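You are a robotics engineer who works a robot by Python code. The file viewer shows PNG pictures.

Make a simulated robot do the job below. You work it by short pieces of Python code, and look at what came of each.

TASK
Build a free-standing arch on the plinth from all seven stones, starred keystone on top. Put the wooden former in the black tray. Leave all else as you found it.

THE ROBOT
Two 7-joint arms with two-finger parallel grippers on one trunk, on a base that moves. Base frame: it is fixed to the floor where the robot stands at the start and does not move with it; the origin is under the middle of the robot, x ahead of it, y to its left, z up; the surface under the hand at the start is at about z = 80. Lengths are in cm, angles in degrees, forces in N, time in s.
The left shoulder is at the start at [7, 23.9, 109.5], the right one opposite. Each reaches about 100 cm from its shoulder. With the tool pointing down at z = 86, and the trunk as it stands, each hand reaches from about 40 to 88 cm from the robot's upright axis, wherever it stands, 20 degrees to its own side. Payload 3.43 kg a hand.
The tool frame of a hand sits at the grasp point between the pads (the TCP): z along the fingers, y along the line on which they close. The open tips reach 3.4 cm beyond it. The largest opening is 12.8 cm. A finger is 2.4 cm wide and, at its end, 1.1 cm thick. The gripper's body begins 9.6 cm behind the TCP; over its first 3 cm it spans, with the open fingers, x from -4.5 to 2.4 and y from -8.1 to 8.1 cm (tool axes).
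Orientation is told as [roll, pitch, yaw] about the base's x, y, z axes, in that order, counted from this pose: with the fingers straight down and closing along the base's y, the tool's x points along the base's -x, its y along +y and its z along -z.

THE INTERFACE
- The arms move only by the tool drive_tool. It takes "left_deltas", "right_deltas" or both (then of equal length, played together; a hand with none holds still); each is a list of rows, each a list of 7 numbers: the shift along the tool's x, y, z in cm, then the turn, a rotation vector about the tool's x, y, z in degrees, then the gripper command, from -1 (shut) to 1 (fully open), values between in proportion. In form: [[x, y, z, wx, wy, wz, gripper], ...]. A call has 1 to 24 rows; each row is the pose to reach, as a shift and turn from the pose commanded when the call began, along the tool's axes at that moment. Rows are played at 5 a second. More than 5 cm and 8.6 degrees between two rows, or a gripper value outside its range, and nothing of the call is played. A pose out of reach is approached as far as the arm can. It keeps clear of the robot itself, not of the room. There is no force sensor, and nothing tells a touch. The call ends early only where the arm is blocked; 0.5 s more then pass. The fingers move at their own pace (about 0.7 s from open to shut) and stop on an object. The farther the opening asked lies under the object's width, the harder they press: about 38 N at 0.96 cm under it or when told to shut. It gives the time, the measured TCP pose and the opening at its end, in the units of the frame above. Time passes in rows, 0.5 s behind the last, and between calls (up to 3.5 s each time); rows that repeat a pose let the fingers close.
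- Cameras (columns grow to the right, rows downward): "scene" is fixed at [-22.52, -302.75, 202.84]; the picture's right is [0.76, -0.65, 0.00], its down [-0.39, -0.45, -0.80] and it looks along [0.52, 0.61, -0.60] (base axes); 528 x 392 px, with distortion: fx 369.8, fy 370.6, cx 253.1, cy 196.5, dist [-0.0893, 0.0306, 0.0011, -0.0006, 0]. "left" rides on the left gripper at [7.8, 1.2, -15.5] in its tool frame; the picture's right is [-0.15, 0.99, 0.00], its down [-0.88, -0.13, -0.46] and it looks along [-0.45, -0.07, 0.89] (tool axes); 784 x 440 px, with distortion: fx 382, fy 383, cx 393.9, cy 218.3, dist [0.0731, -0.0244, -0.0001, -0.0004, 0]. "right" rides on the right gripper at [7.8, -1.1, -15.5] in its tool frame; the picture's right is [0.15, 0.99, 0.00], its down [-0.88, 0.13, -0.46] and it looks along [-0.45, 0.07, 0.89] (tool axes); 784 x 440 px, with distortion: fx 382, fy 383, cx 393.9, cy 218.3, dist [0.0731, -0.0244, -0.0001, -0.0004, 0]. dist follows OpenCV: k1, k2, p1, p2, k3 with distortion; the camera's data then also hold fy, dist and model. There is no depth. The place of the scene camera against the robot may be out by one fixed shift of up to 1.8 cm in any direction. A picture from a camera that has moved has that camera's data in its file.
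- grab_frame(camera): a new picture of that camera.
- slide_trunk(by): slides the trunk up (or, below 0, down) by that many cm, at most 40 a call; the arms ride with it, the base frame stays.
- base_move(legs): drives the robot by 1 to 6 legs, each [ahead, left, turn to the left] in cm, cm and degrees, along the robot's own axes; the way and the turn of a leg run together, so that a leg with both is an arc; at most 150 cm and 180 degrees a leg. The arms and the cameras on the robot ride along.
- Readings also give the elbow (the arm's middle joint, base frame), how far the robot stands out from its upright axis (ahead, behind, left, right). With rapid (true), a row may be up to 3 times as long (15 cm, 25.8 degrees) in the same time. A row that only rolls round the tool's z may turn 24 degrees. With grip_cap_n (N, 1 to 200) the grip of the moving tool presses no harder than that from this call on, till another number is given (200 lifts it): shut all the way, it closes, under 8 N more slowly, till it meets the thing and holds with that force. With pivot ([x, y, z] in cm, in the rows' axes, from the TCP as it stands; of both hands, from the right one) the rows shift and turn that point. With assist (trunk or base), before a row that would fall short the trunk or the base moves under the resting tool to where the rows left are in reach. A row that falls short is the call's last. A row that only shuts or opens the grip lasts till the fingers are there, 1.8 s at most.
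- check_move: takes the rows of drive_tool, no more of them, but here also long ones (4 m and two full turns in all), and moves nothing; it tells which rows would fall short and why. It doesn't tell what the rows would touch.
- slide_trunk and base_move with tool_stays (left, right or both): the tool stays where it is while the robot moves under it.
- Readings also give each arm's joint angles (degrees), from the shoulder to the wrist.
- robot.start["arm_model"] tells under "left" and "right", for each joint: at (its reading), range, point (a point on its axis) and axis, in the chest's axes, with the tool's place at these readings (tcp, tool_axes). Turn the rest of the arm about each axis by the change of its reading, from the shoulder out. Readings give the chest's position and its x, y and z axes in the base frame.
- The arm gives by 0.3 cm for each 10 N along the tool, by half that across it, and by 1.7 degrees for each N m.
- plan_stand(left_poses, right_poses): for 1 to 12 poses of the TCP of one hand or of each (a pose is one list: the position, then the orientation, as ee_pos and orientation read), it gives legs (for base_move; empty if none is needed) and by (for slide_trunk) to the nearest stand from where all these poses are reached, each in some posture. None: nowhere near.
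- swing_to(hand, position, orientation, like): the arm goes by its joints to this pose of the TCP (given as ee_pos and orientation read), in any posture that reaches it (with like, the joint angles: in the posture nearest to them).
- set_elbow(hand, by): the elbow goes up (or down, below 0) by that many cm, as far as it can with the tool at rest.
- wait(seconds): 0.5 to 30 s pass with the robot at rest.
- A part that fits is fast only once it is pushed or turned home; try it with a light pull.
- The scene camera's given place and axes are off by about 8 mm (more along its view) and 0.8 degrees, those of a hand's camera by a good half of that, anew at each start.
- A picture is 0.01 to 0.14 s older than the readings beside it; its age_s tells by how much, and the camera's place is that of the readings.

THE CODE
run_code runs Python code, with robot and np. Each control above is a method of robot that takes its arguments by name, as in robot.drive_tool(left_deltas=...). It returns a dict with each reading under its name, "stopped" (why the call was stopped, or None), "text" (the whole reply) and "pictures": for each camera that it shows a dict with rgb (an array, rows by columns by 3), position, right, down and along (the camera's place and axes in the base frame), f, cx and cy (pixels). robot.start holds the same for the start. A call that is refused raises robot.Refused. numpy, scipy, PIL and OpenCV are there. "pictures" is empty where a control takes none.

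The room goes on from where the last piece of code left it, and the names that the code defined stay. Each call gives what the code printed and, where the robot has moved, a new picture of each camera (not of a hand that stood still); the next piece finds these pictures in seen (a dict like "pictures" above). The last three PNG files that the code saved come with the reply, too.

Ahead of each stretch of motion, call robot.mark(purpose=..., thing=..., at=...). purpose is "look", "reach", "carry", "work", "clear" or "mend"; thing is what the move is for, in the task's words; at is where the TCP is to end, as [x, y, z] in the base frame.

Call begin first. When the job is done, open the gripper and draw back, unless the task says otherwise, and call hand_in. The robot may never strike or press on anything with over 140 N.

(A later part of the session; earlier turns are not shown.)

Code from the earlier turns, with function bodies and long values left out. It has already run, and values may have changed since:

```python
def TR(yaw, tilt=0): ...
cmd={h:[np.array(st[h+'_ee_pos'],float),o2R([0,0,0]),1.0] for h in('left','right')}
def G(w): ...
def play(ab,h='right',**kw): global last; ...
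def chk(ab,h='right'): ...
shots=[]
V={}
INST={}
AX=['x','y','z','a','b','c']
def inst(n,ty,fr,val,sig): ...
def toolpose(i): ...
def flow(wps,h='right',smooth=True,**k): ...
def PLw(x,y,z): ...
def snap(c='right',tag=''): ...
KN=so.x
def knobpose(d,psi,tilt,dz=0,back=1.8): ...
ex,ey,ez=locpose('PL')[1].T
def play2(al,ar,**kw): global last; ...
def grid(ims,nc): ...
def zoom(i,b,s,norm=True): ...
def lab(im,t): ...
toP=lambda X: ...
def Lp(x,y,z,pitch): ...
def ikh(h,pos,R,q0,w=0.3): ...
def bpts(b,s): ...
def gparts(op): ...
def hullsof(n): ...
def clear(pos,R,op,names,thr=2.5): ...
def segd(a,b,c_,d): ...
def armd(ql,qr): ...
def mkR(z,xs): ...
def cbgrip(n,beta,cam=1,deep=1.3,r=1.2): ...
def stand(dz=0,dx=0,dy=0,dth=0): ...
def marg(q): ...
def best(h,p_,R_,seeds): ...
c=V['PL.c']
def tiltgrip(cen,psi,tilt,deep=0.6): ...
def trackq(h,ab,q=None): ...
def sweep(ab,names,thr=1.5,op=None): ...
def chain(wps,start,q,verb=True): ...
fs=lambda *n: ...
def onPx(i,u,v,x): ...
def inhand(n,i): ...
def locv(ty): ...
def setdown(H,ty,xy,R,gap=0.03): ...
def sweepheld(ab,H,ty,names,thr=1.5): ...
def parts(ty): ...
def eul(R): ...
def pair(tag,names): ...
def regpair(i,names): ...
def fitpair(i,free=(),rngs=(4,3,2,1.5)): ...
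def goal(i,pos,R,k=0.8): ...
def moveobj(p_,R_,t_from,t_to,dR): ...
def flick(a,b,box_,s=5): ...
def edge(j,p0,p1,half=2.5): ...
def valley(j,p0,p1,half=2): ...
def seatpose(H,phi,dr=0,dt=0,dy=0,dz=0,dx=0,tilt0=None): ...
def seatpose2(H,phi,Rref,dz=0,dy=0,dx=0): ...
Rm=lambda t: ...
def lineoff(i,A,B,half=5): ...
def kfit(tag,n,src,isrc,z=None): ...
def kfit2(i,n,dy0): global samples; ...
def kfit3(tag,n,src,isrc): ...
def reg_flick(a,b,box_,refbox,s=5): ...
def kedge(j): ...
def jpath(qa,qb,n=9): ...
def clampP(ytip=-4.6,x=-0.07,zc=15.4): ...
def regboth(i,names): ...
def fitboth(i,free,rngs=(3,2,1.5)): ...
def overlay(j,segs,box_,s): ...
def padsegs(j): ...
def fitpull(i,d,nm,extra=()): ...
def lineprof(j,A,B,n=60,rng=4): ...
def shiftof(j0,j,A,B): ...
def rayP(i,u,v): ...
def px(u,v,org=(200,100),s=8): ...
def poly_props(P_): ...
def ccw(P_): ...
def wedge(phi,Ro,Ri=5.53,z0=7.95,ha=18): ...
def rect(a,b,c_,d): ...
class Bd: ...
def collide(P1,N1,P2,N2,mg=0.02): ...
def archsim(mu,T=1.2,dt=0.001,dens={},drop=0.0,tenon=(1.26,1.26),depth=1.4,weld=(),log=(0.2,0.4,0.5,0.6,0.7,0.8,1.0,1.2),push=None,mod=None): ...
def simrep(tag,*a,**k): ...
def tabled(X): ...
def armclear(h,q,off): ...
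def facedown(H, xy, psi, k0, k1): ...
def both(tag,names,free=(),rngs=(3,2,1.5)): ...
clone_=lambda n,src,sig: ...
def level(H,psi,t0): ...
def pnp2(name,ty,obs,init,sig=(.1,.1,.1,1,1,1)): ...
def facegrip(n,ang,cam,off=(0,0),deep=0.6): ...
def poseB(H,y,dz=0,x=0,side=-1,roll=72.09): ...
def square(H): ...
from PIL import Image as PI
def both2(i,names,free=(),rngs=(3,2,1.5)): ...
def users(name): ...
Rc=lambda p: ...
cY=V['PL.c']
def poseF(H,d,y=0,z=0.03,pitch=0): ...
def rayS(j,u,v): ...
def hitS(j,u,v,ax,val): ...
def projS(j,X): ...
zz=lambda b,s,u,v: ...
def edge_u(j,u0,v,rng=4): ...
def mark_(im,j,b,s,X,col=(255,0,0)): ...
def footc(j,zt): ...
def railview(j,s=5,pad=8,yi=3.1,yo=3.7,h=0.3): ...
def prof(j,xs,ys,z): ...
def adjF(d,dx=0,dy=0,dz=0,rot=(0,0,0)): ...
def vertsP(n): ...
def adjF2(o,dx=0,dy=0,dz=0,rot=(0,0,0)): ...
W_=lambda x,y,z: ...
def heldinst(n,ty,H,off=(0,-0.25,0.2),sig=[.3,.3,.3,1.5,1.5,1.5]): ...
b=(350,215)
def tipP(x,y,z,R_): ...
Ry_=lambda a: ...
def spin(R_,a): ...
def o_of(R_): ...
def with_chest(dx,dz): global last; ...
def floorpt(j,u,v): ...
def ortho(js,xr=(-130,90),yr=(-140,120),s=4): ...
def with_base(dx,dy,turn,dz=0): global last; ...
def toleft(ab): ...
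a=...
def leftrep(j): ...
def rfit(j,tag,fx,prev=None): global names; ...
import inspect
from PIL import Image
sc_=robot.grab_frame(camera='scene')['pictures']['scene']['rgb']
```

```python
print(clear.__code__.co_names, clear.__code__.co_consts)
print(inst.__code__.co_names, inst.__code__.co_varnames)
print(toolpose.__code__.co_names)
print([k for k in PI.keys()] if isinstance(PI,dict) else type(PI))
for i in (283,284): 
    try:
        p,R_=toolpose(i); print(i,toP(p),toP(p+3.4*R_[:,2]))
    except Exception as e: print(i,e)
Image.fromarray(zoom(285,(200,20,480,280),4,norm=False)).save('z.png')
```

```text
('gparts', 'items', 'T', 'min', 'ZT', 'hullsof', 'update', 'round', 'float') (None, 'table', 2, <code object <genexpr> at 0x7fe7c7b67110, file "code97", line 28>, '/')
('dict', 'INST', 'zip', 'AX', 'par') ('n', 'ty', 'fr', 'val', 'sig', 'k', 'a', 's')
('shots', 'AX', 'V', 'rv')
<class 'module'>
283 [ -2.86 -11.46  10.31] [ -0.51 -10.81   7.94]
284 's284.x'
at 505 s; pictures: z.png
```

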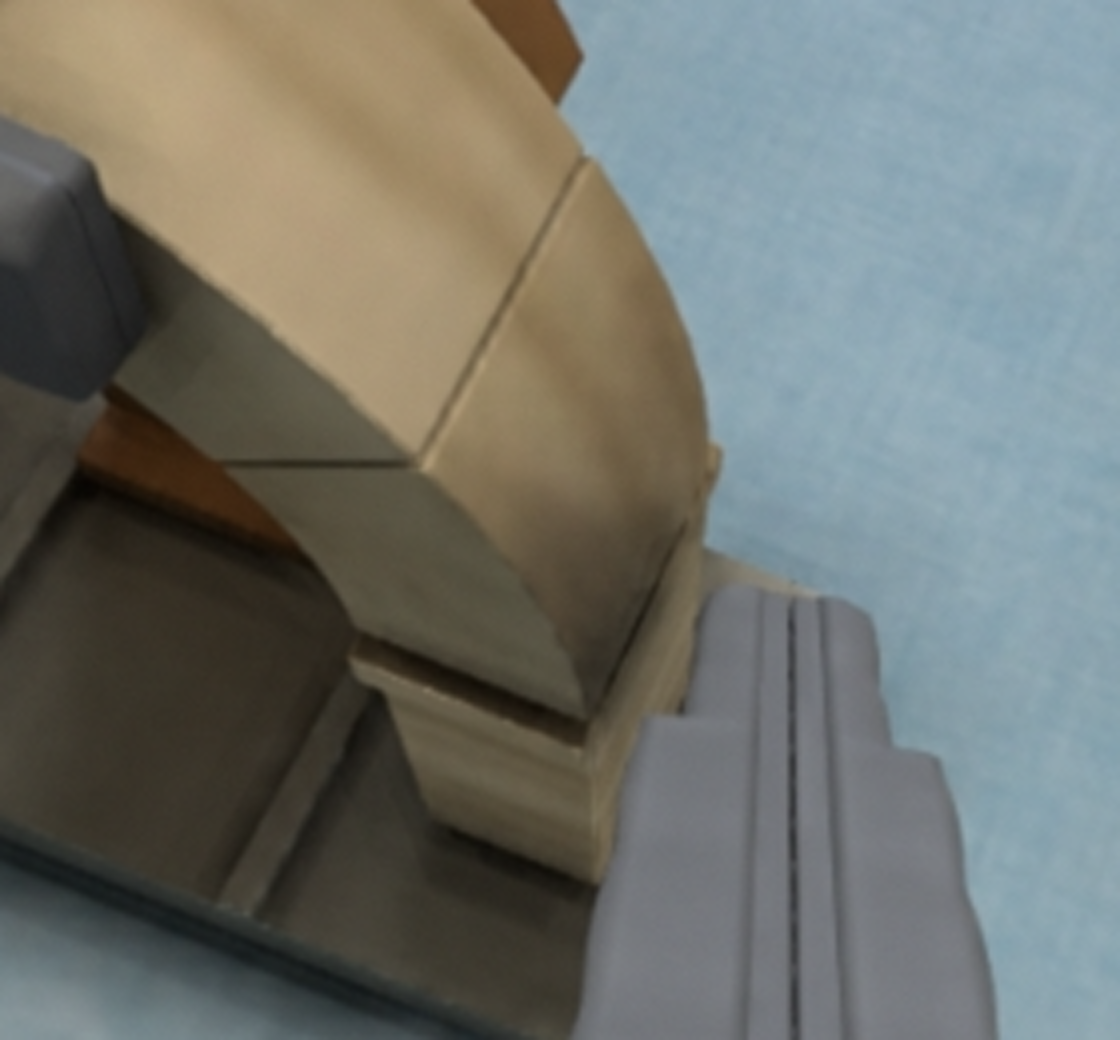

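```python
p,R_,g=cmd['right']
tgt=p+0.42*ey+0.1*ez
robot.mark(purpose='reach',thing='right lower arch stone (guard it while letting go)',at=[float(v) for v in tgt])
ab=[(p+(tgt-p)*s,R_,g) for s in (0.5,1.0)]
play(ab,h='right')
snap('right','guard2')
Image.fromarray(zoom(len(shots)-1,(200,20,480,280),4,norm=False)).save('z.png')
```

```text
right pos [ 37.16 -66.89  92.79] ori [-0.1, 46.0, -175.0] open 0.02 | err [-0.15 -0.04  0.01] [0.07 0.01 0.2 ] q [66.1, 93.3, -81.8, 123.9, -129.4, 37.7, 45.0] elb [-9.55, -82.45, 118.25]
t 505.4 stopped None chest [-17.02, -16.04, 117.75] [-17.06, -15.48, 0.0]
shot 287 guard2
at 505 s; pictures: scene, right, z.png
```

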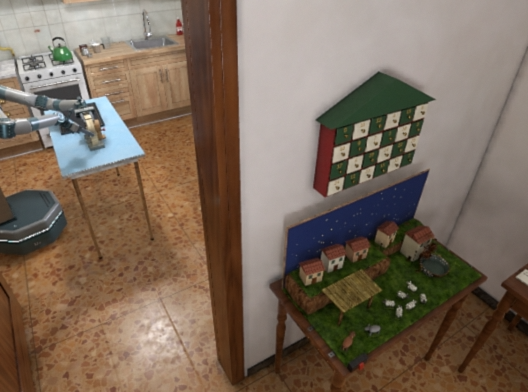

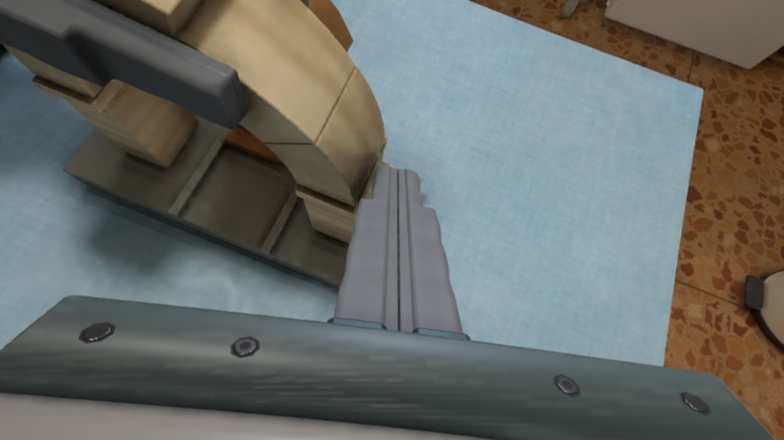

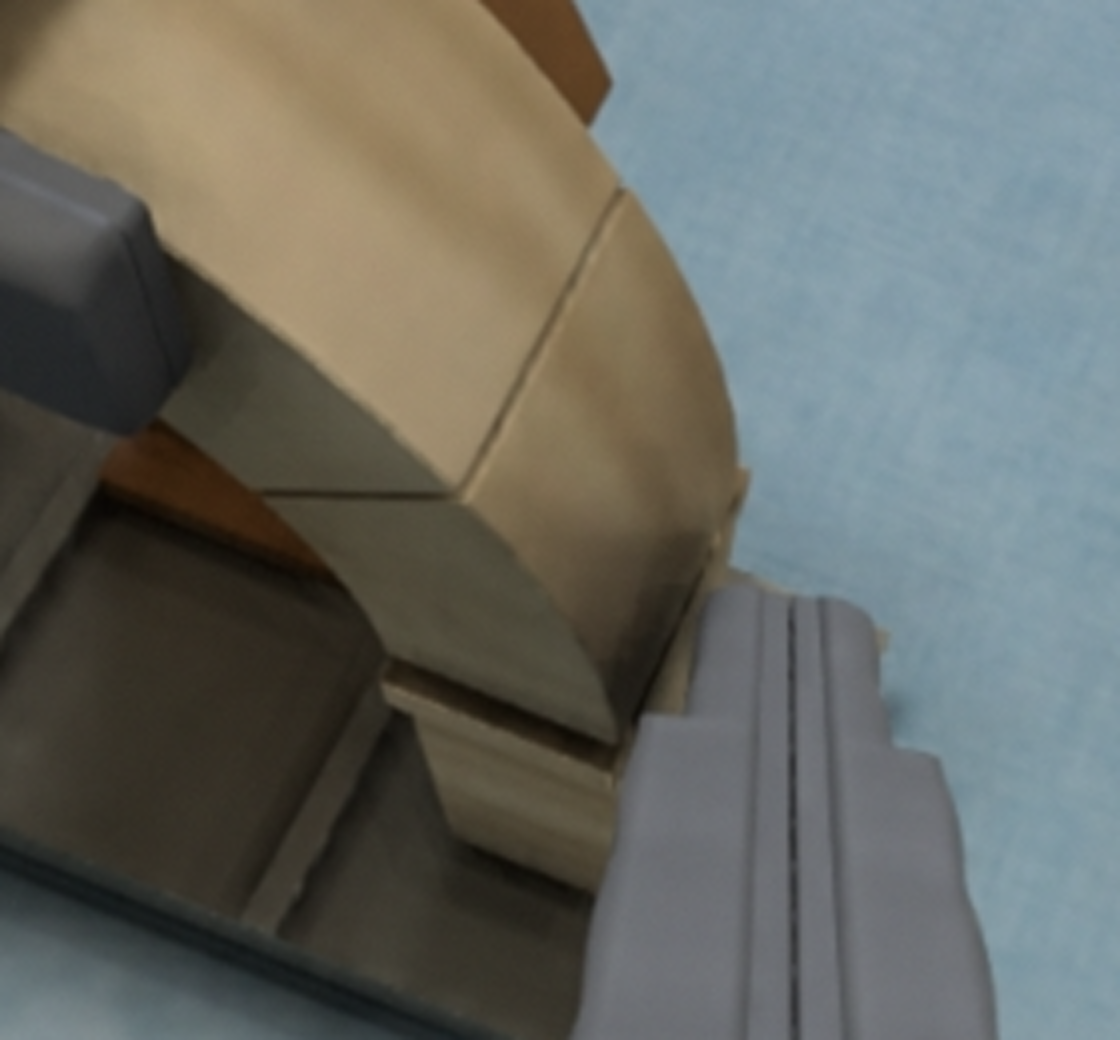

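```python
p,R_,g=cmd['left']
tgt=p-0.1*ez
robot.mark(purpose='carry',thing='top three stones (settle them on their seats)',at=[float(v) for v in tgt])
ab=[(p+(tgt-p)*s,R_,g) for s in (0.3,0.6,1.0)]
play(ab,h='left',grip_cap_n=1.5)
snap('right','eased'); i1=len(shots)-1
snap('left','eased'); i2=len(shots)-1
Image.fromarray(flick(287,i1,(0,0,420,280),2)).save('z.png')
Image.fromarray(flick(286,i2,(250,130,560,340),2)).save('z2.png')
```

```text
left pos [ 41.63 -57.82  97.63] ori [2.2, 84.0, 82.4] open 4.21 | err [ 0.55 -0.32  0.14] [ 0.33 -0.13  0.34] q [60.0, -17.6, -61.8, 49.4, -60.5, 44.3, -75.3] elb [25.01, -7.38, 99.3]
t 507.0 stopped None chest [-16.98, -16.01, 117.73] [-17.06, -15.48, 0.0]
shot 288 eased
shot 289 eased
at 507 s; pictures: scene, z.png, z2.png
```

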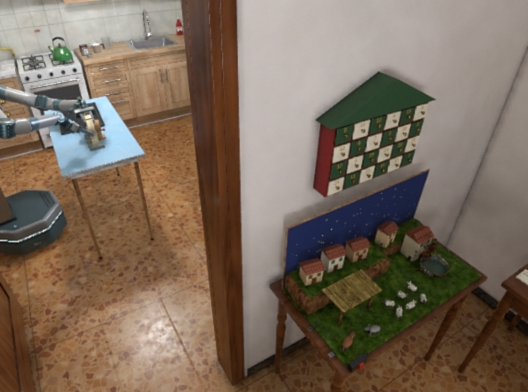

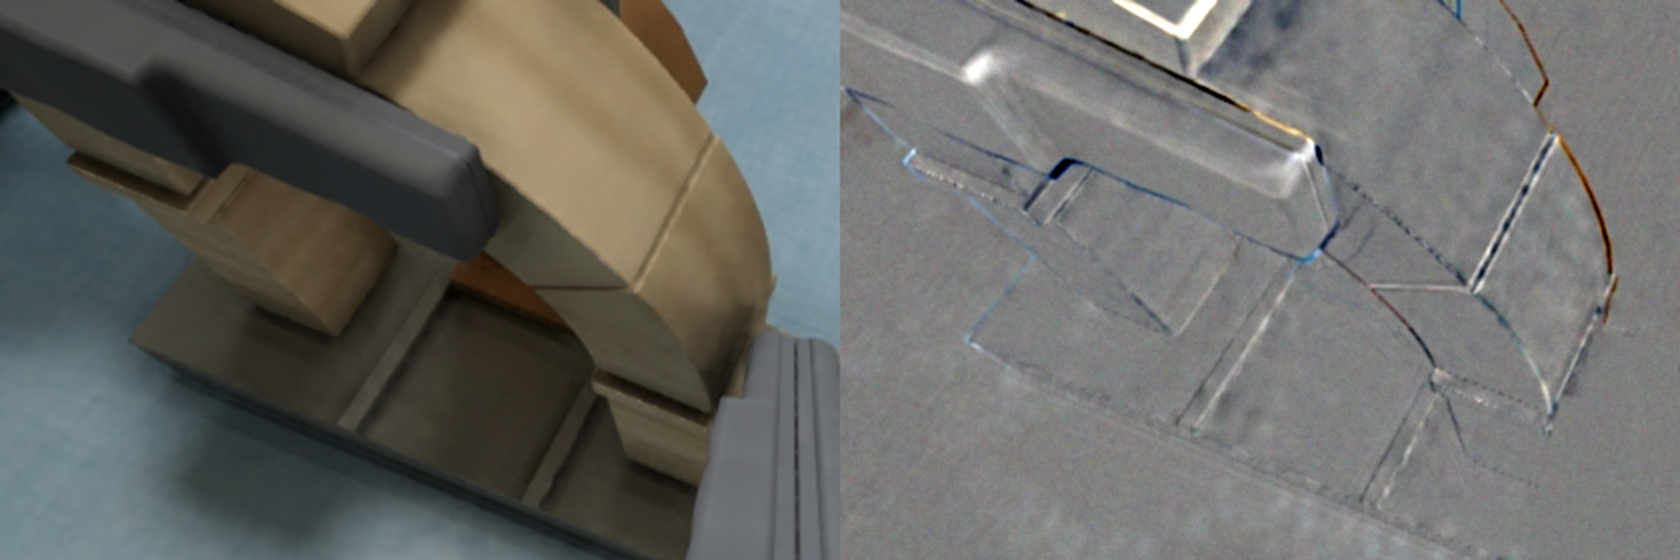

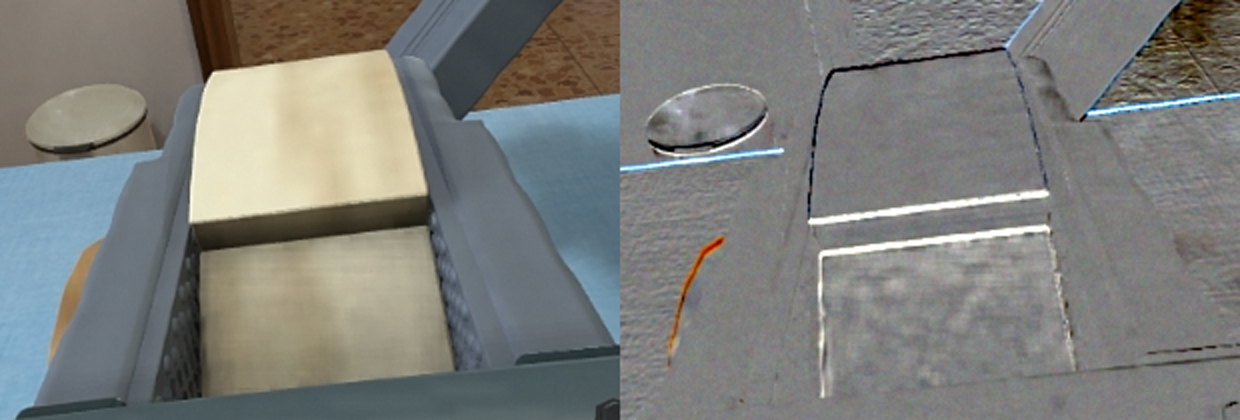

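```python
p,R_,g=cmd['left']
robot.mark(purpose='clear',thing='top three stones (let go)',at=[float(v) for v in p])
ab=[(p,R_,G(w)) for w in (4.8,5.6)]
play(ab,h='left')
snap('right','open'); i3=len(shots)-1
snap('left','open'); i4=len(shots)-1
Image.fromarray(flick(288,i3,(0,0,420,280),2)).save('z.png')
Image.fromarray(flick(289,i4,(250,130,560,340),2)).save('z2.png')
```

```text
left pos [ 41.48 -57.85  97.36] ori [5.8, 84.2, 85.9] open 5.58 | err [ 0.4  -0.35 -0.13] [0.17 0.26 0.25] q [59.8, -17.7, -61.7, 49.3, -60.4, 44.3, -75.5] elb [24.75, -7.64, 98.99]
t 508.0 stopped None chest [-16.95, -16.04, 117.72] [-17.05, -15.48, 0.0]
shot 290 open
shot 291 open
at 508 s; pictures: scene, left, z.png, z2.png
```

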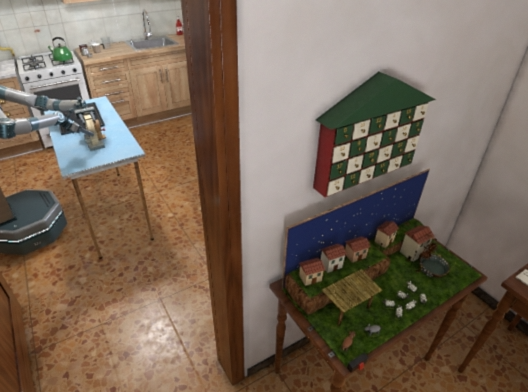

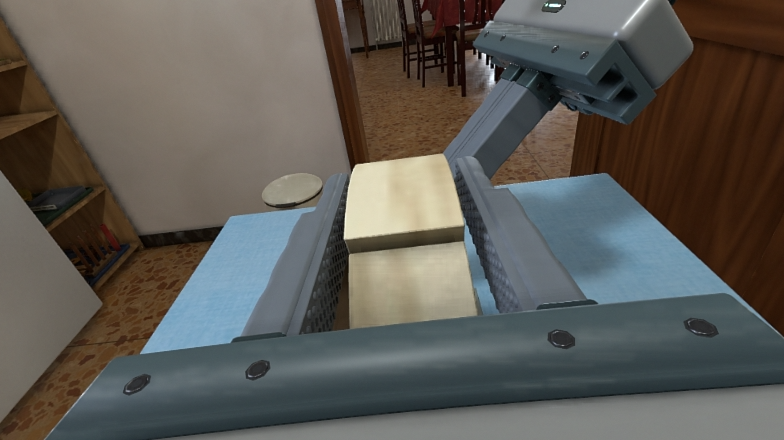

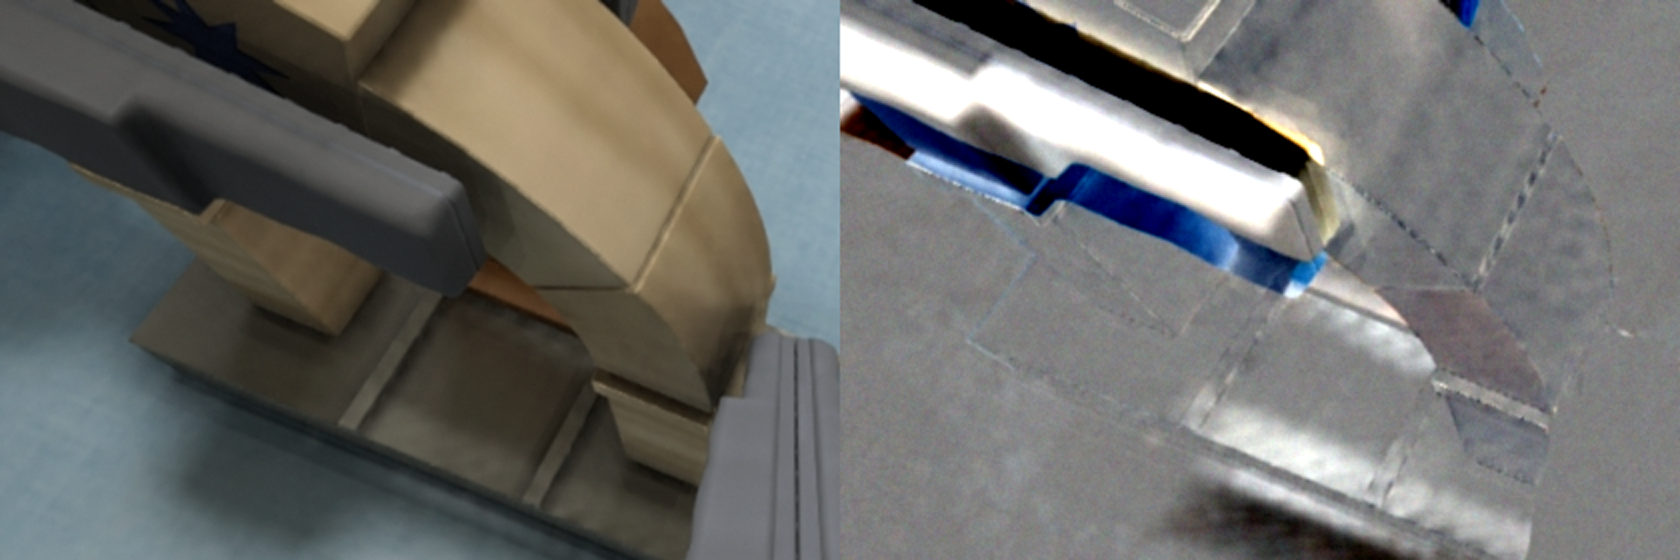

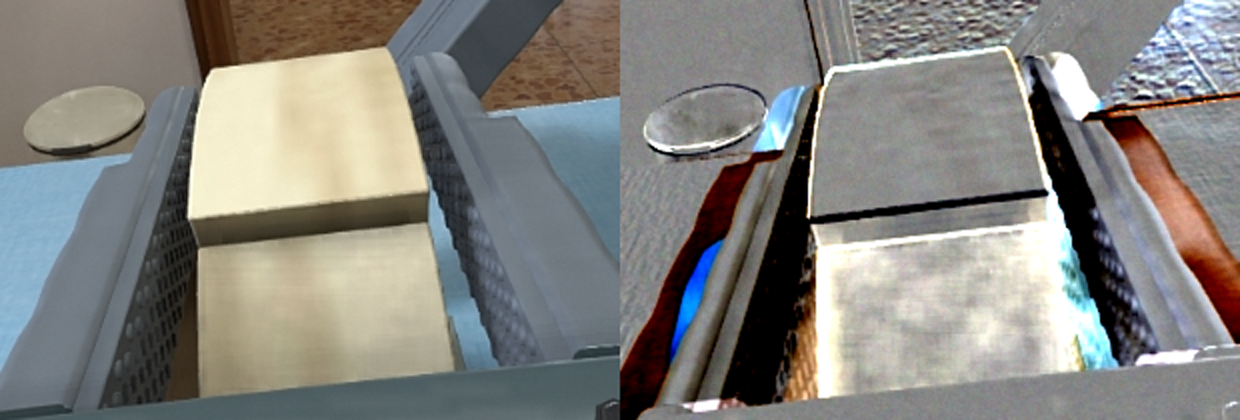

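```python
r=robot.wait(seconds=4)
snap('right','w4'); i5=len(shots)-1
snap('left','w4'); i6=len(shots)-1
Image.fromarray(flick(290,i5,(0,0,420,280),2)).save('z.png')
Image.fromarray(flick(291,i6,(250,130,560,340),2)).save('z2.png')
print({k:v for k,v in r.items() if k not in ('pictures','text')})
```

```text
shot 292 w4
shot 293 w4
{'stopped': None, 'time': 512.0, 'left_ee_pos': [41.48, -57.85, 97.38], 'left_orientation': [5.6, 84.1, 85.9], 'left_opening': 5.58, 'left_joint angles': [59.8, -17.7, -61.7, 49.3, -60.4, 44.3, -75.5], 'left_elbow': [24.75, -7.64, 98.99], 'right_ee_pos': [37.28, -66.86, 92.83], 'right_orientation': [-0.2, 46.0, -175.0], 'right_opening': 0.02, 'right_joint angles': [66.1, 93.4, -81.8, 124.0, -129.3, 37.8, 44.9], 'right_elbow': [-9.51, -82.59, 118.13], 'trunk travel left (down, up)': [-66.1, 27.9], 'robot x, y, heading': [-17.06, -15.48, 0.0], 'stands out': [68.6, 29.9, 31.1, 74.4], 'chest position': [-16.95, -16.04, 117.72], 'chest axes': [[1.0, 0.0005, -0.0033], [-0.0005, 1.0, 0.003], [0.0033, -0.003, 1.0]]}
at 512 s; pictures: scene, z.png, z2.png
```

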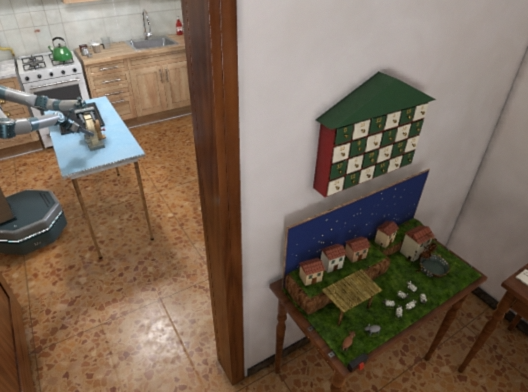

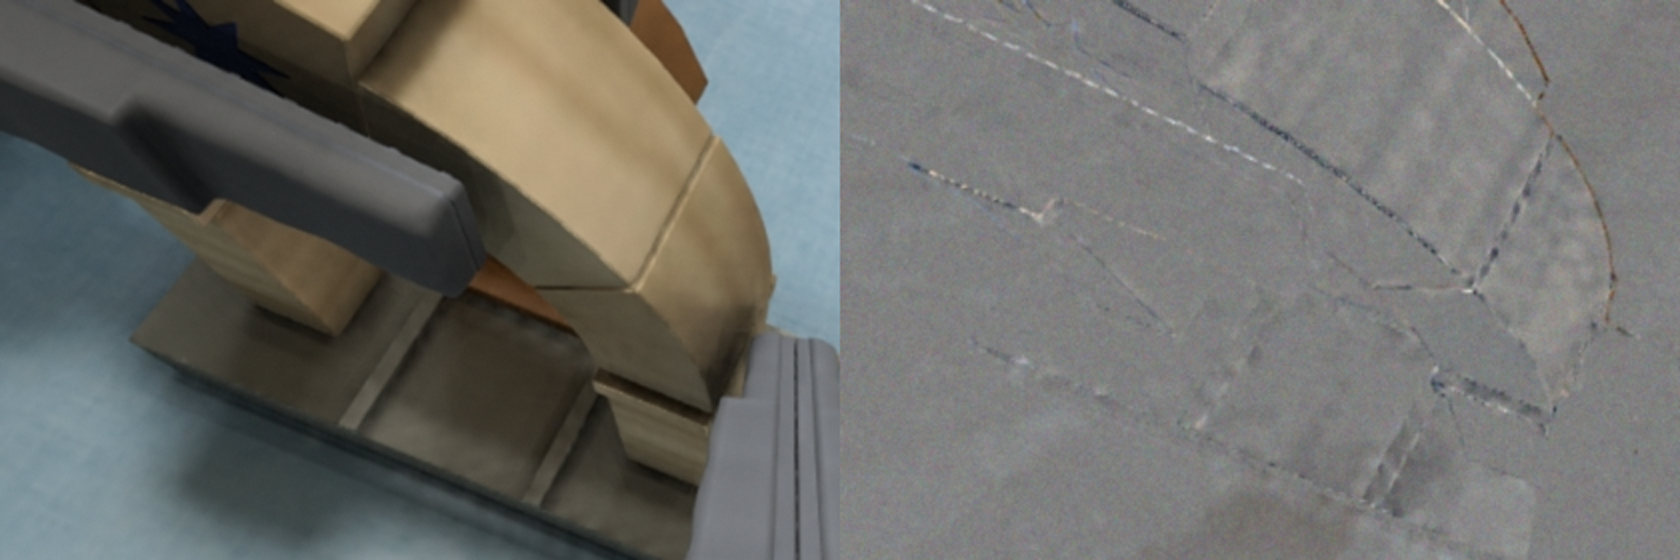

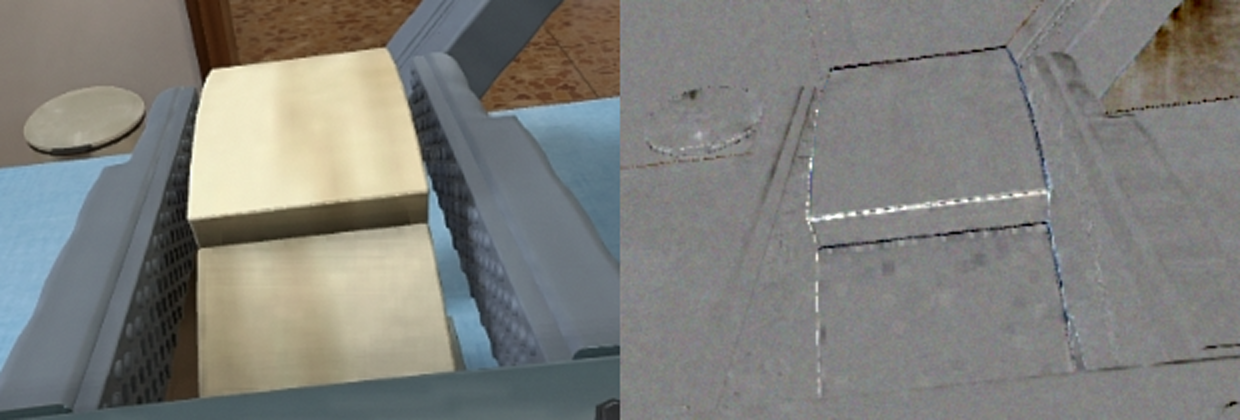

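```python
r=robot.wait(seconds=10)
snap('right','w14'); i7=len(shots)-1
snap('left','w14'); i8=len(shots)-1
Image.fromarray(flick(292,i7,(0,0,420,280),2)).save('z.png')
Image.fromarray(flick(293,i8,(250,130,560,340),2)).save('z2.png')
import cv2
from scipy.ndimage import map_coordinates, gaussian_filter1d
def edgepos(i,a,b,w=4,n=40):
    im=shots[i]['p']['rgb'].astype(float).mean(2)
    a=np.array(a,float);b=np.array(b,float);t=(b-a)/np.linalg.norm(b-a);nn=np.array([-t[1],t[0]])
    s=np.arange(-w,w+.01,.1)
    P=a[None,None]+np.linspace(0,1,n)[:,None,None]*(b-a)+s[None,:,None]*nn
    pr=map_coordinates(im,[P[...,1],P[...,0]],order=3).mean(0)
    g_=np.abs(np.gradient(gaussian_filter1d(pr,5)))
    g_=np.clip(g_-0.3*g_.max(),0,None)
    return (g_*s).sum()/g_.sum()
L={'Kfar':((360,164),(438,155)),'Knear':((350,238),(458,227)),'K/C1':((355,252),(458,242)),'Kleft':((350,180),(345,232)),'Kright':((450,165),(463,222)),'C1left':((349,258),(349,320)),'table':((255,213),(300,208.5))}
for k,(a,b) in L.items(): print(k,[round(edgepos(i,a,b),2) for i in (291,293,i8)])
Rr={'C2 inner':((250,86),(310,137)),'C2 outer':((305,6),(350,58)),'B2 outer':((368,85),(383,120)),'B2 edge':((322,149),(346,180)),'plinth':((100,190),(300,275)),'K top':((140,3),(170,18))}
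for k,(a,b) in Rr.items(): print(k,[round(edgepos(i,a,b),2) for i in (290,292,i7)])
```

```text
shot 294 w14
shot 295 w14
Kfar [np.float64(-1.04), np.float64(-0.75), np.float64(-0.75)]
Knear [np.float64(-0.4), np.float64(-0.04), np.float64(-0.04)]
K/C1 [np.float64(0.07), np.float64(0.35), np.float64(0.34)]
Kleft [np.float64(1.81), np.float64(1.88), np.float64(1.84)]
Kright [np.float64(-0.24), np.float64(0.01), np.float64(-0.03)]
C1left [np.float64(0.61), np.float64(0.73), np.float64(0.69)]
table [np.float64(-0.29), np.float64(-0.2), np.float64(-0.19)]
C2 inner [np.float64(0.34), np.float64(0.13), np.float64(0.15)]
C2 outer [np.float64(-1.73), np.float64(-1.95), np.float64(-1.95)]
B2 outer [np.float64(-1.84), np.float64(-2.03), np.float64(-2.03)]
B2 edge [np.float64(-0.88), np.float64(-0.95), np.float64(-1.15)]
plinth [np.float64(-0.39), np.float64(-0.29), np.float64(-0.16)]
K top [np.float64(-0.4), np.float64(-0.66), np.float64(-0.68)]
at 522 s; pictures: scene, z.png, z2.png
```

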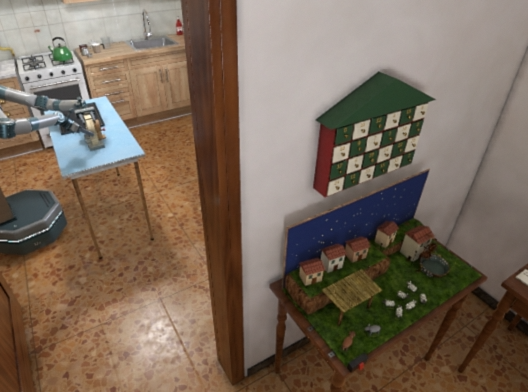

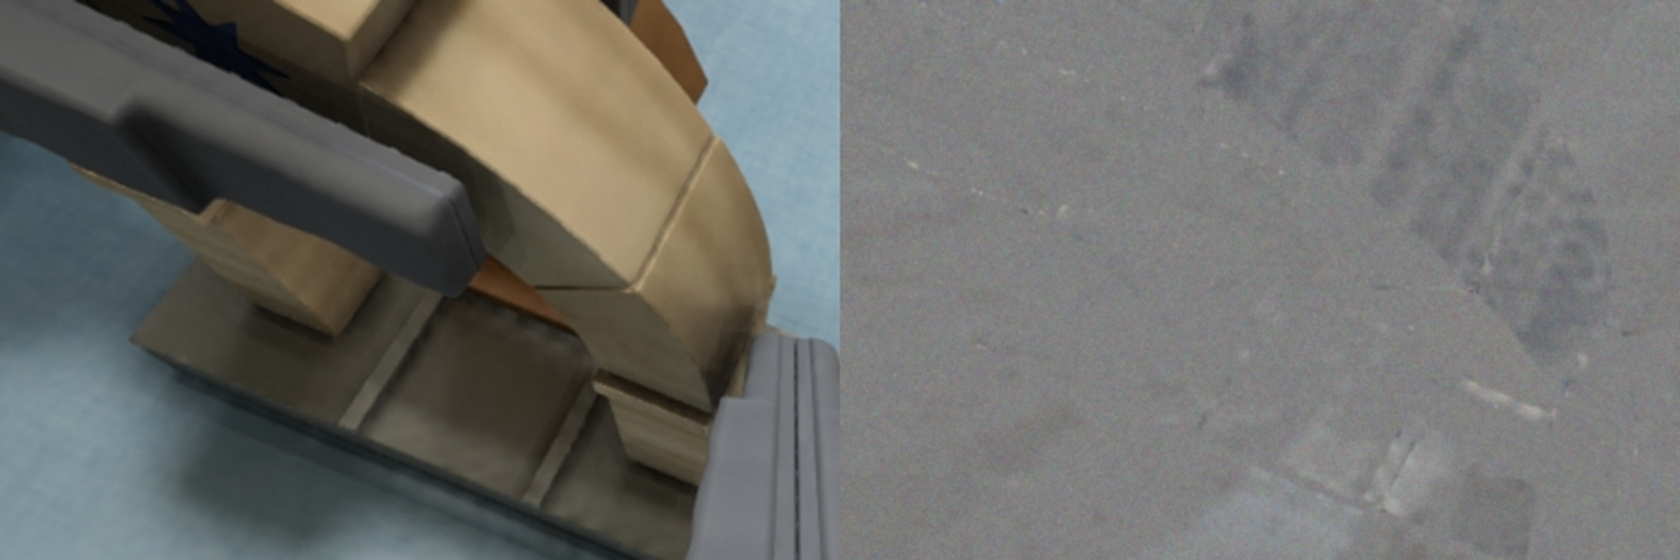

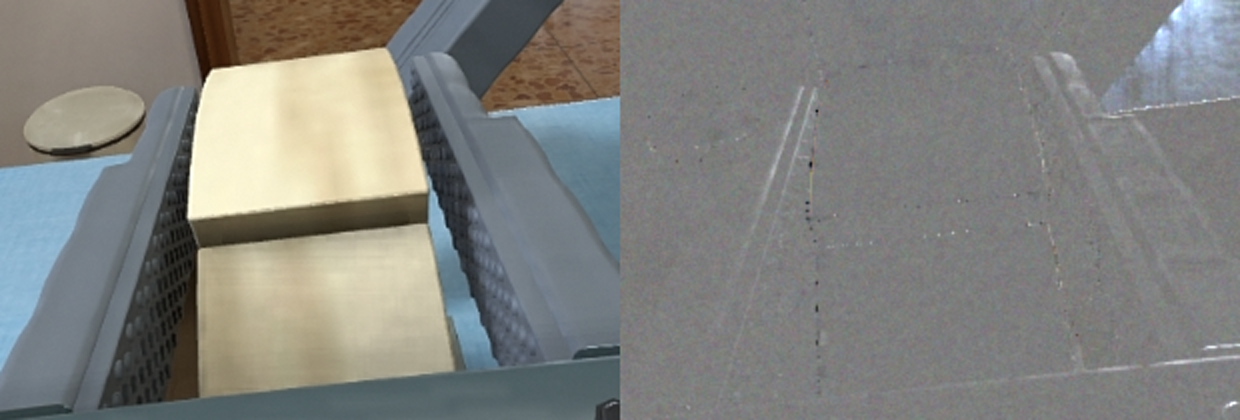

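```python
print(robot.start['left_ee_pos'],robot.start['left_orientation'],robot.start['left_joint angles'])
print(robot.start['right_ee_pos'],robot.start['right_orientation'],robot.start['right_joint angles'])
print(KN)
print(list(INST.keys())[-40:])
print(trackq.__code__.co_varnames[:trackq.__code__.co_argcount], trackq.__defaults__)
# earlier knob grasps
for i,s in enumerate(shots):
    if s['cam']=='right' and 1.9<s['open']<3.6: print(i,s['tag'],toP(s['pos']).round(2),s['open'],s['q'])
```

```text
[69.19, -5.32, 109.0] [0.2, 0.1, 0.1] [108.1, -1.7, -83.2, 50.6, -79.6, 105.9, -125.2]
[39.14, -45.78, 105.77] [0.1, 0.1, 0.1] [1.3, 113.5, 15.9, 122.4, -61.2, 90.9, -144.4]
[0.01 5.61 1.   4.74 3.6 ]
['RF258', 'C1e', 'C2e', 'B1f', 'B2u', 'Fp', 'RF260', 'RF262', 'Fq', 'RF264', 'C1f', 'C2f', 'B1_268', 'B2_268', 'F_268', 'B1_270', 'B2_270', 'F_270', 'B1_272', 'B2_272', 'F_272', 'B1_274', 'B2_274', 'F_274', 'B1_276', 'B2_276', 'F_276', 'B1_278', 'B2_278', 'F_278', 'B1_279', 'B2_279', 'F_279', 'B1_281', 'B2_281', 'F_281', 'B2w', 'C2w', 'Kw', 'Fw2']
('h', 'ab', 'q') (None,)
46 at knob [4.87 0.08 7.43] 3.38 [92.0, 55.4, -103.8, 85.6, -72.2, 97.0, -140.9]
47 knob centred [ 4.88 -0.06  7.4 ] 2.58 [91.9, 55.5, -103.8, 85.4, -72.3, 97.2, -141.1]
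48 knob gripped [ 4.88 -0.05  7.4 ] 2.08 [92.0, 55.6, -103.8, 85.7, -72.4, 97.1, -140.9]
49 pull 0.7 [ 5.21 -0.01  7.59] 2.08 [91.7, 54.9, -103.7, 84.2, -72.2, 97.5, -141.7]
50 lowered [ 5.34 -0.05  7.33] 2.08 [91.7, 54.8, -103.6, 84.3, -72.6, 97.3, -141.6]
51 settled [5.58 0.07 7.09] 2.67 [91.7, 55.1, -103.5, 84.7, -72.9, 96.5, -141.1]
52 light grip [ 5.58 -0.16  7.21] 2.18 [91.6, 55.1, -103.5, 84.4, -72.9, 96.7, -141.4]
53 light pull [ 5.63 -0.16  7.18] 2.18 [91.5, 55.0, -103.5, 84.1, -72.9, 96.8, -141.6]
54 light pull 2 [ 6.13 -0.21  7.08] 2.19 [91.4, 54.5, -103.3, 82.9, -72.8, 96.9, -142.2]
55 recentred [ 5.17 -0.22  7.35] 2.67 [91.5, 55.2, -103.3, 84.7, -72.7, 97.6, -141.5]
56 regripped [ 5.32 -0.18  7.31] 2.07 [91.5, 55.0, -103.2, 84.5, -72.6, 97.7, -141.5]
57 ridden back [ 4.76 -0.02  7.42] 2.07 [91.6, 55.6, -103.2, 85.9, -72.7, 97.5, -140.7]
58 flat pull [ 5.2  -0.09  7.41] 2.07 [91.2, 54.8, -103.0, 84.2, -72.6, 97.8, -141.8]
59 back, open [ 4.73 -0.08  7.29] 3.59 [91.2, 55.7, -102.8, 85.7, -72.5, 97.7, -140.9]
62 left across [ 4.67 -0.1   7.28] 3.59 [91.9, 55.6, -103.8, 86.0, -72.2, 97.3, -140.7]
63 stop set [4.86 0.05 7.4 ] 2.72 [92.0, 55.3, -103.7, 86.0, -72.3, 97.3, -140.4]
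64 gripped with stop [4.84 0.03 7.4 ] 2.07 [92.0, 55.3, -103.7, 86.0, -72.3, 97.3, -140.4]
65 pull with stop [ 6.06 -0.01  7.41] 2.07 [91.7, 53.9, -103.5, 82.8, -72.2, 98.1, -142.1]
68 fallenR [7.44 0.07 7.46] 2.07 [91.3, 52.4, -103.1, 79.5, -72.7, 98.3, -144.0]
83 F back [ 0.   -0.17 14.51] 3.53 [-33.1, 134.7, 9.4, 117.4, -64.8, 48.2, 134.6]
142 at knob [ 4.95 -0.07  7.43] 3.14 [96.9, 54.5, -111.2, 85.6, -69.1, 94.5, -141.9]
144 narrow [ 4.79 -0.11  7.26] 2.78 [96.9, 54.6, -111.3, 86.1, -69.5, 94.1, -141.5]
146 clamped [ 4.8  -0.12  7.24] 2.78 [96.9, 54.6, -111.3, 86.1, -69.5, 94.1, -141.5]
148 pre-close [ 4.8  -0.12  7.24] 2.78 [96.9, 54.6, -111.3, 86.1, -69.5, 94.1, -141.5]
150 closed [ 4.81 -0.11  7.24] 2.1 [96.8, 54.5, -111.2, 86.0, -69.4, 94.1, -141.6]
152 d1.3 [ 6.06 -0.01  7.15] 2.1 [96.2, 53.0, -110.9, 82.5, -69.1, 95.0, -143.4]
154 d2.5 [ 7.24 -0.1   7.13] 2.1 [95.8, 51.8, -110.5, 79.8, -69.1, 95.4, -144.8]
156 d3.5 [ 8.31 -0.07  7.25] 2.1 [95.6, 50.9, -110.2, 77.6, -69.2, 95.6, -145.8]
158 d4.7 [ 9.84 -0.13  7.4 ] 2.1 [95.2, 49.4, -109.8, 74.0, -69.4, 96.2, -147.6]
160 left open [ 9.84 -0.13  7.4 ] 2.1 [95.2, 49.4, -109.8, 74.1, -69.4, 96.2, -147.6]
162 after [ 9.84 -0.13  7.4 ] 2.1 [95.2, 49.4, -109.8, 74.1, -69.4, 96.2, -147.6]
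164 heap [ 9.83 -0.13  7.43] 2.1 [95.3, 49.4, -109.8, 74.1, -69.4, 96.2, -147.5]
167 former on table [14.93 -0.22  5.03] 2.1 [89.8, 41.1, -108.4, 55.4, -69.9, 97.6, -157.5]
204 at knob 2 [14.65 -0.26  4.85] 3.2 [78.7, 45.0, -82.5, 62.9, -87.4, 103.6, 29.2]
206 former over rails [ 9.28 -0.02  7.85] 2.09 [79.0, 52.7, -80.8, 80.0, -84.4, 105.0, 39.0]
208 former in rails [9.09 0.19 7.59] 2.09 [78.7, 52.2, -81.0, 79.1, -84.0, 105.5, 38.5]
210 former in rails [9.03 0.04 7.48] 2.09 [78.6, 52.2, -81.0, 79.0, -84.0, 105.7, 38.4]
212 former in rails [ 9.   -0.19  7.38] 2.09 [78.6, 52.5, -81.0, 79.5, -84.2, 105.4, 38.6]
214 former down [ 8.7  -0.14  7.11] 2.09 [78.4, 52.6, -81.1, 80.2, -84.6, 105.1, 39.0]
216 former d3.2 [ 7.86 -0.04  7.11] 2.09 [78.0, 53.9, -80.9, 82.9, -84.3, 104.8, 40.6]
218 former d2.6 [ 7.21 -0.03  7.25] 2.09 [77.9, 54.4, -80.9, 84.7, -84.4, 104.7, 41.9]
at 522 s; pictures: none, as the robot has not moved
```

```python
names=[n for n in ['A1','A2u','B1_281','B2w','C1f','C2w','Kw','Fw2'] if n in INST]
print(names)
for n in names: print(n,[round(V[n+'.'+a],2) if n+'.'+a in V else None for a in AX])
pL,RL_,gL=cmd['left']
print(np.abs(spin(TR(cY-90,84),180)-RL_).max())
RLp=spin(TR(-65,72),180)
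wl=[(pL+1.5*ez+0.5*ey,RL_,G(6.6),1.0),(pL+5*ez+4*ey,RL_,G(7),2.5),(pL+9*ez+16*ey,RL_,G(7)),(np.array([33,8,108.]),RLp,G(7))]
al=flow(wl,h='left')
print(len(al)); 
print(chk(al[:24],'left') if len(al)<=24 else chk(al[::2],'left'))
print(sweep(al,names,1.5))
pR,RR_,gR=cmd['right']
d=4.38
kp=knobpose(d,cY+180,15); print(kp)
```

```text
['A1', 'A2u', 'B1_281', 'B2w', 'C1f', 'C2w', 'Kw', 'Fw2']
A1 [np.float64(-0.05), np.float64(7.14), np.float64(7.99), 0.0, 0.0, np.float64(0.65)]
A2u [np.float64(-0.04), np.float64(-7.2), np.float64(7.99), np.float64(0.27), np.float64(0.08), np.float64(0.23)]
B1_281 [np.float64(-0.06), np.float64(6.85), np.float64(10.26), np.float64(-71.58), np.float64(-0.77), np.float64(-0.15)]
B2w [np.float64(-0.05), np.float64(-6.78), np.float64(10.22), np.float64(-71.98), np.float64(0.09), np.float64(180.4)]
C1f [np.float64(0.19), np.float64(4.16), np.float64(13.79), np.float64(-35.54), np.float64(-0.07), np.float64(0.21)]
C2w [np.float64(-0.04), np.float64(-4.11), np.float64(13.82), np.float64(-36.11), np.float64(-0.07), np.float64(180.37)]
Kw [0.0, 0.03, 15.15, 0.0, 0.0, 0.0]
Fw2 [4.3, -0.01, -0.04, 0.04, 1.16, -0.28]
0.006196044841681254
23
every row is in reach
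None
clearances {'fing/B1_281': (0.98, 0), 'fing/C1f': (-0.04, 0), 'fing/C2w': (0.19, 0), 'fing/Kw': (0.16, 0), 'fing/Fw2': (0.59, 0), 'body/B1_281': (0.97, 0), 'body/C1f': (1.37, 0)}
None
(array([ 50.67, -58.19,  89.73]), array([[ 0.95, -0.18, -0.25],
       [-0.17, -0.98,  0.05],
       [-0.26,  0.  , -0.97]]))
at 522 s; pictures: scene
```

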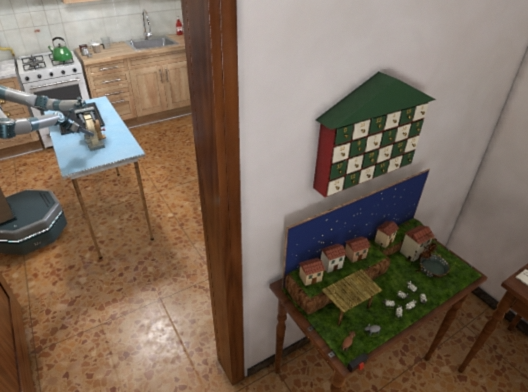

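```python
wl=[(pL+1.2*ez+0.5*ey+0.15*ex,RL_,G(7.4),0.8),(pL+5*ez+4*ey+0.2*ex,RL_,G(7.4),2.5),(pL+9*ez+16*ey,RL_,G(7.4)),(np.array([33,8,108.]),RLp,G(7.4))]
al=flow(wl,h='left'); print(len(al))
kp,kR=knobpose(d,cY+180,15)
pre=kp-4.5*kR[:,2]+0.3*ex
Rm=spin(TR(cY+10,25),180); Rm2=spin(TR(cY+3,0),180)
wr=[(pR-2.0*ey+0.7*ez,RR_,-1,1.2),(PLw(-1.5,-15,15.5),spin(TR(cY+14,40),180),G(1.5),3),(PLw(5,-13.5,20),Rm,G(3.4)),(PLw(11.5,-5,19),Rm2,G(3.6)),(pre+2.5*(-kR[:,2]),kR,G(3.6),3),(pre,kR,G(3.6),2)]
ar=flow(wr,h='right'); print(len(ar))
sweep(ar,names,3.0)
chk(ar if len(ar)<=24 else ar[1::2],'right')
for a in ar: print(toP(a[0]).round(1),a[1][:,2].round(2),round(a[2],2))
try: print(trackq('right',ar))
except Exception as e: print(e)
```

```text
24
18
clearances {'fing/A2u': (0.44, 0), 'fing/B2w': (0.43, 0), 'fing/C2w': (1.78, 0), 'fing/Fw2': (1.57, 17)}
every row is in reach
[ -2.6 -11.1  10.5] [ 0.72  0.06 -0.69] -1.0
[ -2.6 -11.9  10.8] [ 0.72  0.06 -0.69] -1.0
[ -2.5 -12.9  11.5] [ 0.71  0.06 -0.7 ] -1.0
[ -2.1 -13.9  13.3] [ 0.68  0.05 -0.73] -0.88
[ -1.2 -14.7  15.4] [ 0.64  0.04 -0.77] -0.77
[  0.7 -14.5  17. ] [ 0.57  0.03 -0.82] -0.67
[  2.8 -14.   18.5] [ 0.5   0.01 -0.87] -0.57
[  4.9 -13.2  19.7] [ 0.42  0.   -0.91] -0.47
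[  6.6 -11.4  19.8] [ 0.32 -0.01 -0.95] -0.46
[ 8.2 -9.2 19.5] [ 0.22 -0.01 -0.98] -0.45
[ 9.9 -7.1 19.3] [ 0.11 -0.01 -0.99] -0.45
[11.2 -5.1 18.7] [ 0.  0. -1.] -0.44
[11.4 -3.3 17.4] [-0.09  0.01 -1.  ] -0.44
[11.3 -1.7 15.7] [-0.17  0.03 -0.98] -0.44
[11.1 -0.3 14.2] [-0.24  0.04 -0.97] -0.44
[10.8  0.  12.9] [-0.25  0.05 -0.97] -0.44
[10.5  0.  11.9] [-0.25  0.05 -0.97] -0.44
[10.5  0.  11.7] [-0.25  0.05 -0.97] -0.44
[(array([  66.07,   92.88,  -81.84,  123.19, -129.41,   37.8 ,   45.03]), np.float64(7.4393201283749995e-06)), (array([  66.13,   93.63,  -81.59,  122.49, -127.53,   37.06,   42.97]), np.float64(9.763087707733013e-05)), (array([  66.56,   94.35,  -80.58,  121.41, -123.31,   37.47,   39.05]), np.float64(0.0001949058287531679)), (array([  68.32,   94.26,  -77.75,  119.57, -115.04,   42.23,   32.43]), np.float64(0.00032596624790670115)), (array([  70.85,   92.62,  -74.57,  116.73, -107.95,   49.85,   27.31]), np.float64(0.00026326550001970115)), (array([  74.03,   88.02,  -71.93,  112.27, -103.81,   59.87,   25.24]), np.float64(0.00021748736631011653)), (array([  77.62,   82.27,  -70.4 ,  106.51, -101.36,   69.88,   24.18]), np.float64(0.00020600805904658984)), (array([ 81.08,  76.24, -70.05, 100.12, -99.96,  78.75,  23.73]), np.float64(0.00018757823850743026)), (array([ 83.66,  69.83, -70.89,  93.77, -99.07,  86.16,  24.71]), np.float64(0.0001641748864601915)), (array([ 85.68,  63.29, -72.2 ,  86.58, -98.06,  92.4 ,  25.6 ]), np.float64(0.00016471986747475584)), (array([ 87.38,  56.62, -73.65,  78.03, -97.  ,  97.83,  25.63]), np.float64(0.00018945609180907457)), (array([ 88.44,  50.37, -75.04,  69.14, -95.99, 102.24,  24.99]), np.float64(0.0002071534789059479)), (array([ 88.11,  46.06, -76.06,  63.07, -94.79, 105.13,  24.85]), np.float64(0.00014812464855551064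)), (array([ 87.29,  42.26, -76.9 ,  57.62, -93.57, 107.54,  24.67]), np.float64(0.00014209730232501416)), (array([ 86.38,  39.11, -77.55,  52.87, -92.71, 109.23,  24.22]), np.float64(0.0001353444965500026)), (array([ 85.31,  38.75, -77.71,  52.62, -92.47, 108.93,  24.55]), np.float64(5.792319502702028e-06)), (array([ 84.4 ,  39.22, -77.7 ,  53.67, -92.44, 108.15,  25.05]), np.float64(3.646933579706549e-05)), (array([ 84.18,  39.33, -77.7 ,  53.92, -92.44, 107.95,  25.17]), np.float64(8.710698753675824e-06))]
at 522 s; pictures: scene
```

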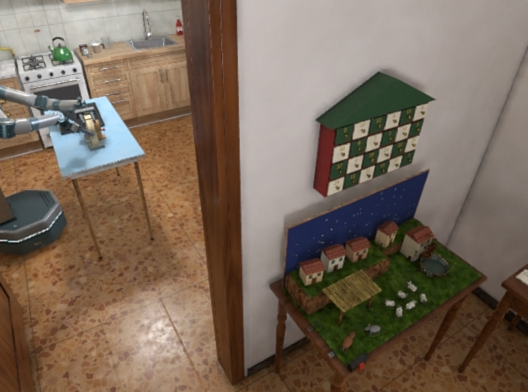

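```python
ar2=[(pR,RR_,-1)]*(len(al)-len(ar))+ar
robot.mark(purpose='reach',thing='wooden former (left hand draws back from the arch meanwhile)',at=[float(v) for v in pre])
play2(al,ar2,grip_cap_n=20)
snap('right','above knob'); i9=len(shots)-1
snap('left','parked'); i10=len(shots)-1
```

```text
left pos [ 33.04   7.93 108.17] ori [-0.2, 71.9, 114.9] open 7.38 | err [ 0.04 -0.07  0.17] [ 0.12 -0.01  0.09] q [53.4, 82.0, -54.7, 130.3, -53.6, 27.1, -43.5] elb [-2.49, 50.71, 114.53]
right pos [ 52.01 -58.49  94.43] ori [-0.2, -14.9, 170.3] open 3.56 | err [-0.11 -0.04  0.36] [ 0.17 -0.13  0.37] q [85.0, 40.5, -79.7, 55.6, -90.8, 107.0, 25.5] elb [24.5, -64.73, 115.82]
t 528.1 stopped None chest [-16.85, -15.49, 118.29] [-17.05, -15.48, 0.0]
shot 296 above knob
shot 297 parked
at 528 s; pictures: scene, right, left
```

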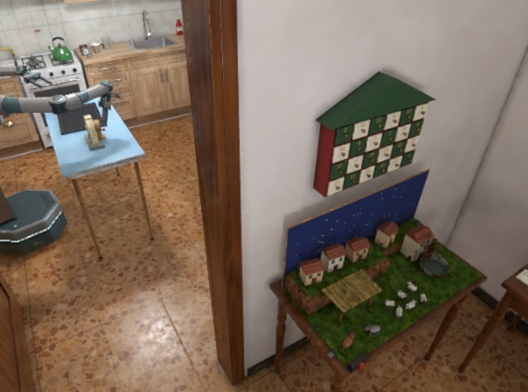

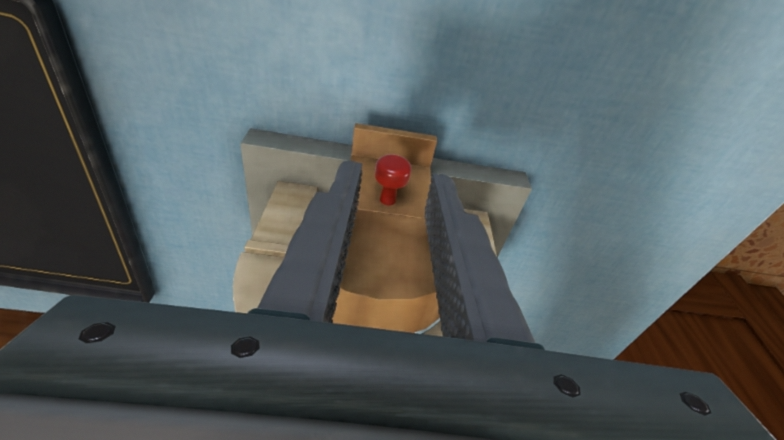

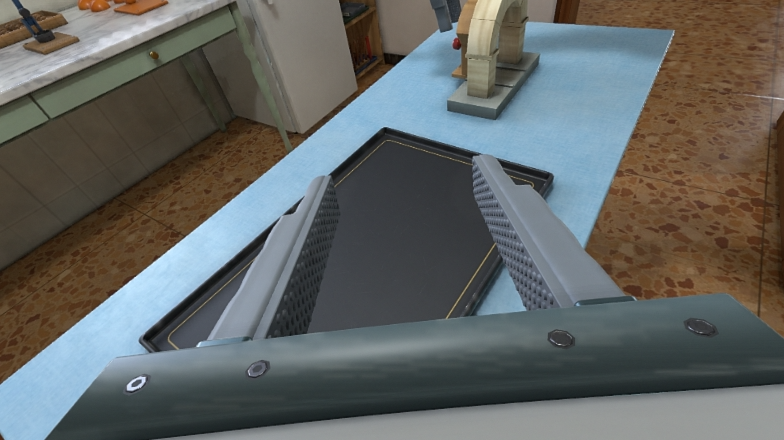

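```python
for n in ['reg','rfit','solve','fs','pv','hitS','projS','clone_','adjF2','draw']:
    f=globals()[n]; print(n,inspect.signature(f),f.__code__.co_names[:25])
Image.fromarray(zoom(296,(220,100,560,340),4,norm=False)).save('z.png')
Image.fromarray(zoom(297,(400,0,580,130),6,norm=False)).save('z2.png')
```

```text
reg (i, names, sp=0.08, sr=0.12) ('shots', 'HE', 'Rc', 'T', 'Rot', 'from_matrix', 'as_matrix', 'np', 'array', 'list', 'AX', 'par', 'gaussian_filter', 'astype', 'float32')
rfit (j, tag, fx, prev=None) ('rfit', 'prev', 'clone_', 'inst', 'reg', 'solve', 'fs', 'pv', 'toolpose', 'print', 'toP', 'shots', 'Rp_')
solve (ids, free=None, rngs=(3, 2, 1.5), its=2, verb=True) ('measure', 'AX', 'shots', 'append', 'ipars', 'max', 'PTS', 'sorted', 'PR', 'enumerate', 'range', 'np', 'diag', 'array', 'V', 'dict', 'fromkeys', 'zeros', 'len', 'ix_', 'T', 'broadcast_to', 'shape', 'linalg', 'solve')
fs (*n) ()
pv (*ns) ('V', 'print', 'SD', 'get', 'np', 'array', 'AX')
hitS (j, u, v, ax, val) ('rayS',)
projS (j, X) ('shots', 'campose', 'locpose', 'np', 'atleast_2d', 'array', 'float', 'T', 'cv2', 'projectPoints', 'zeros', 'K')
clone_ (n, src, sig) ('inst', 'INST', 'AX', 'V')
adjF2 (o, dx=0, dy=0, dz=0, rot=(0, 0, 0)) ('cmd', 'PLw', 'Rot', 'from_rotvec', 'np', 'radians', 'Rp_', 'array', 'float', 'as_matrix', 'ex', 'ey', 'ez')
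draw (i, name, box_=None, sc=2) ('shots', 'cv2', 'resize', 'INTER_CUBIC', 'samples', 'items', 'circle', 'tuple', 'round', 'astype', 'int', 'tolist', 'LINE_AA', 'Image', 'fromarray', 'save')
at 528 s; pictures: z.png, z2.png
```

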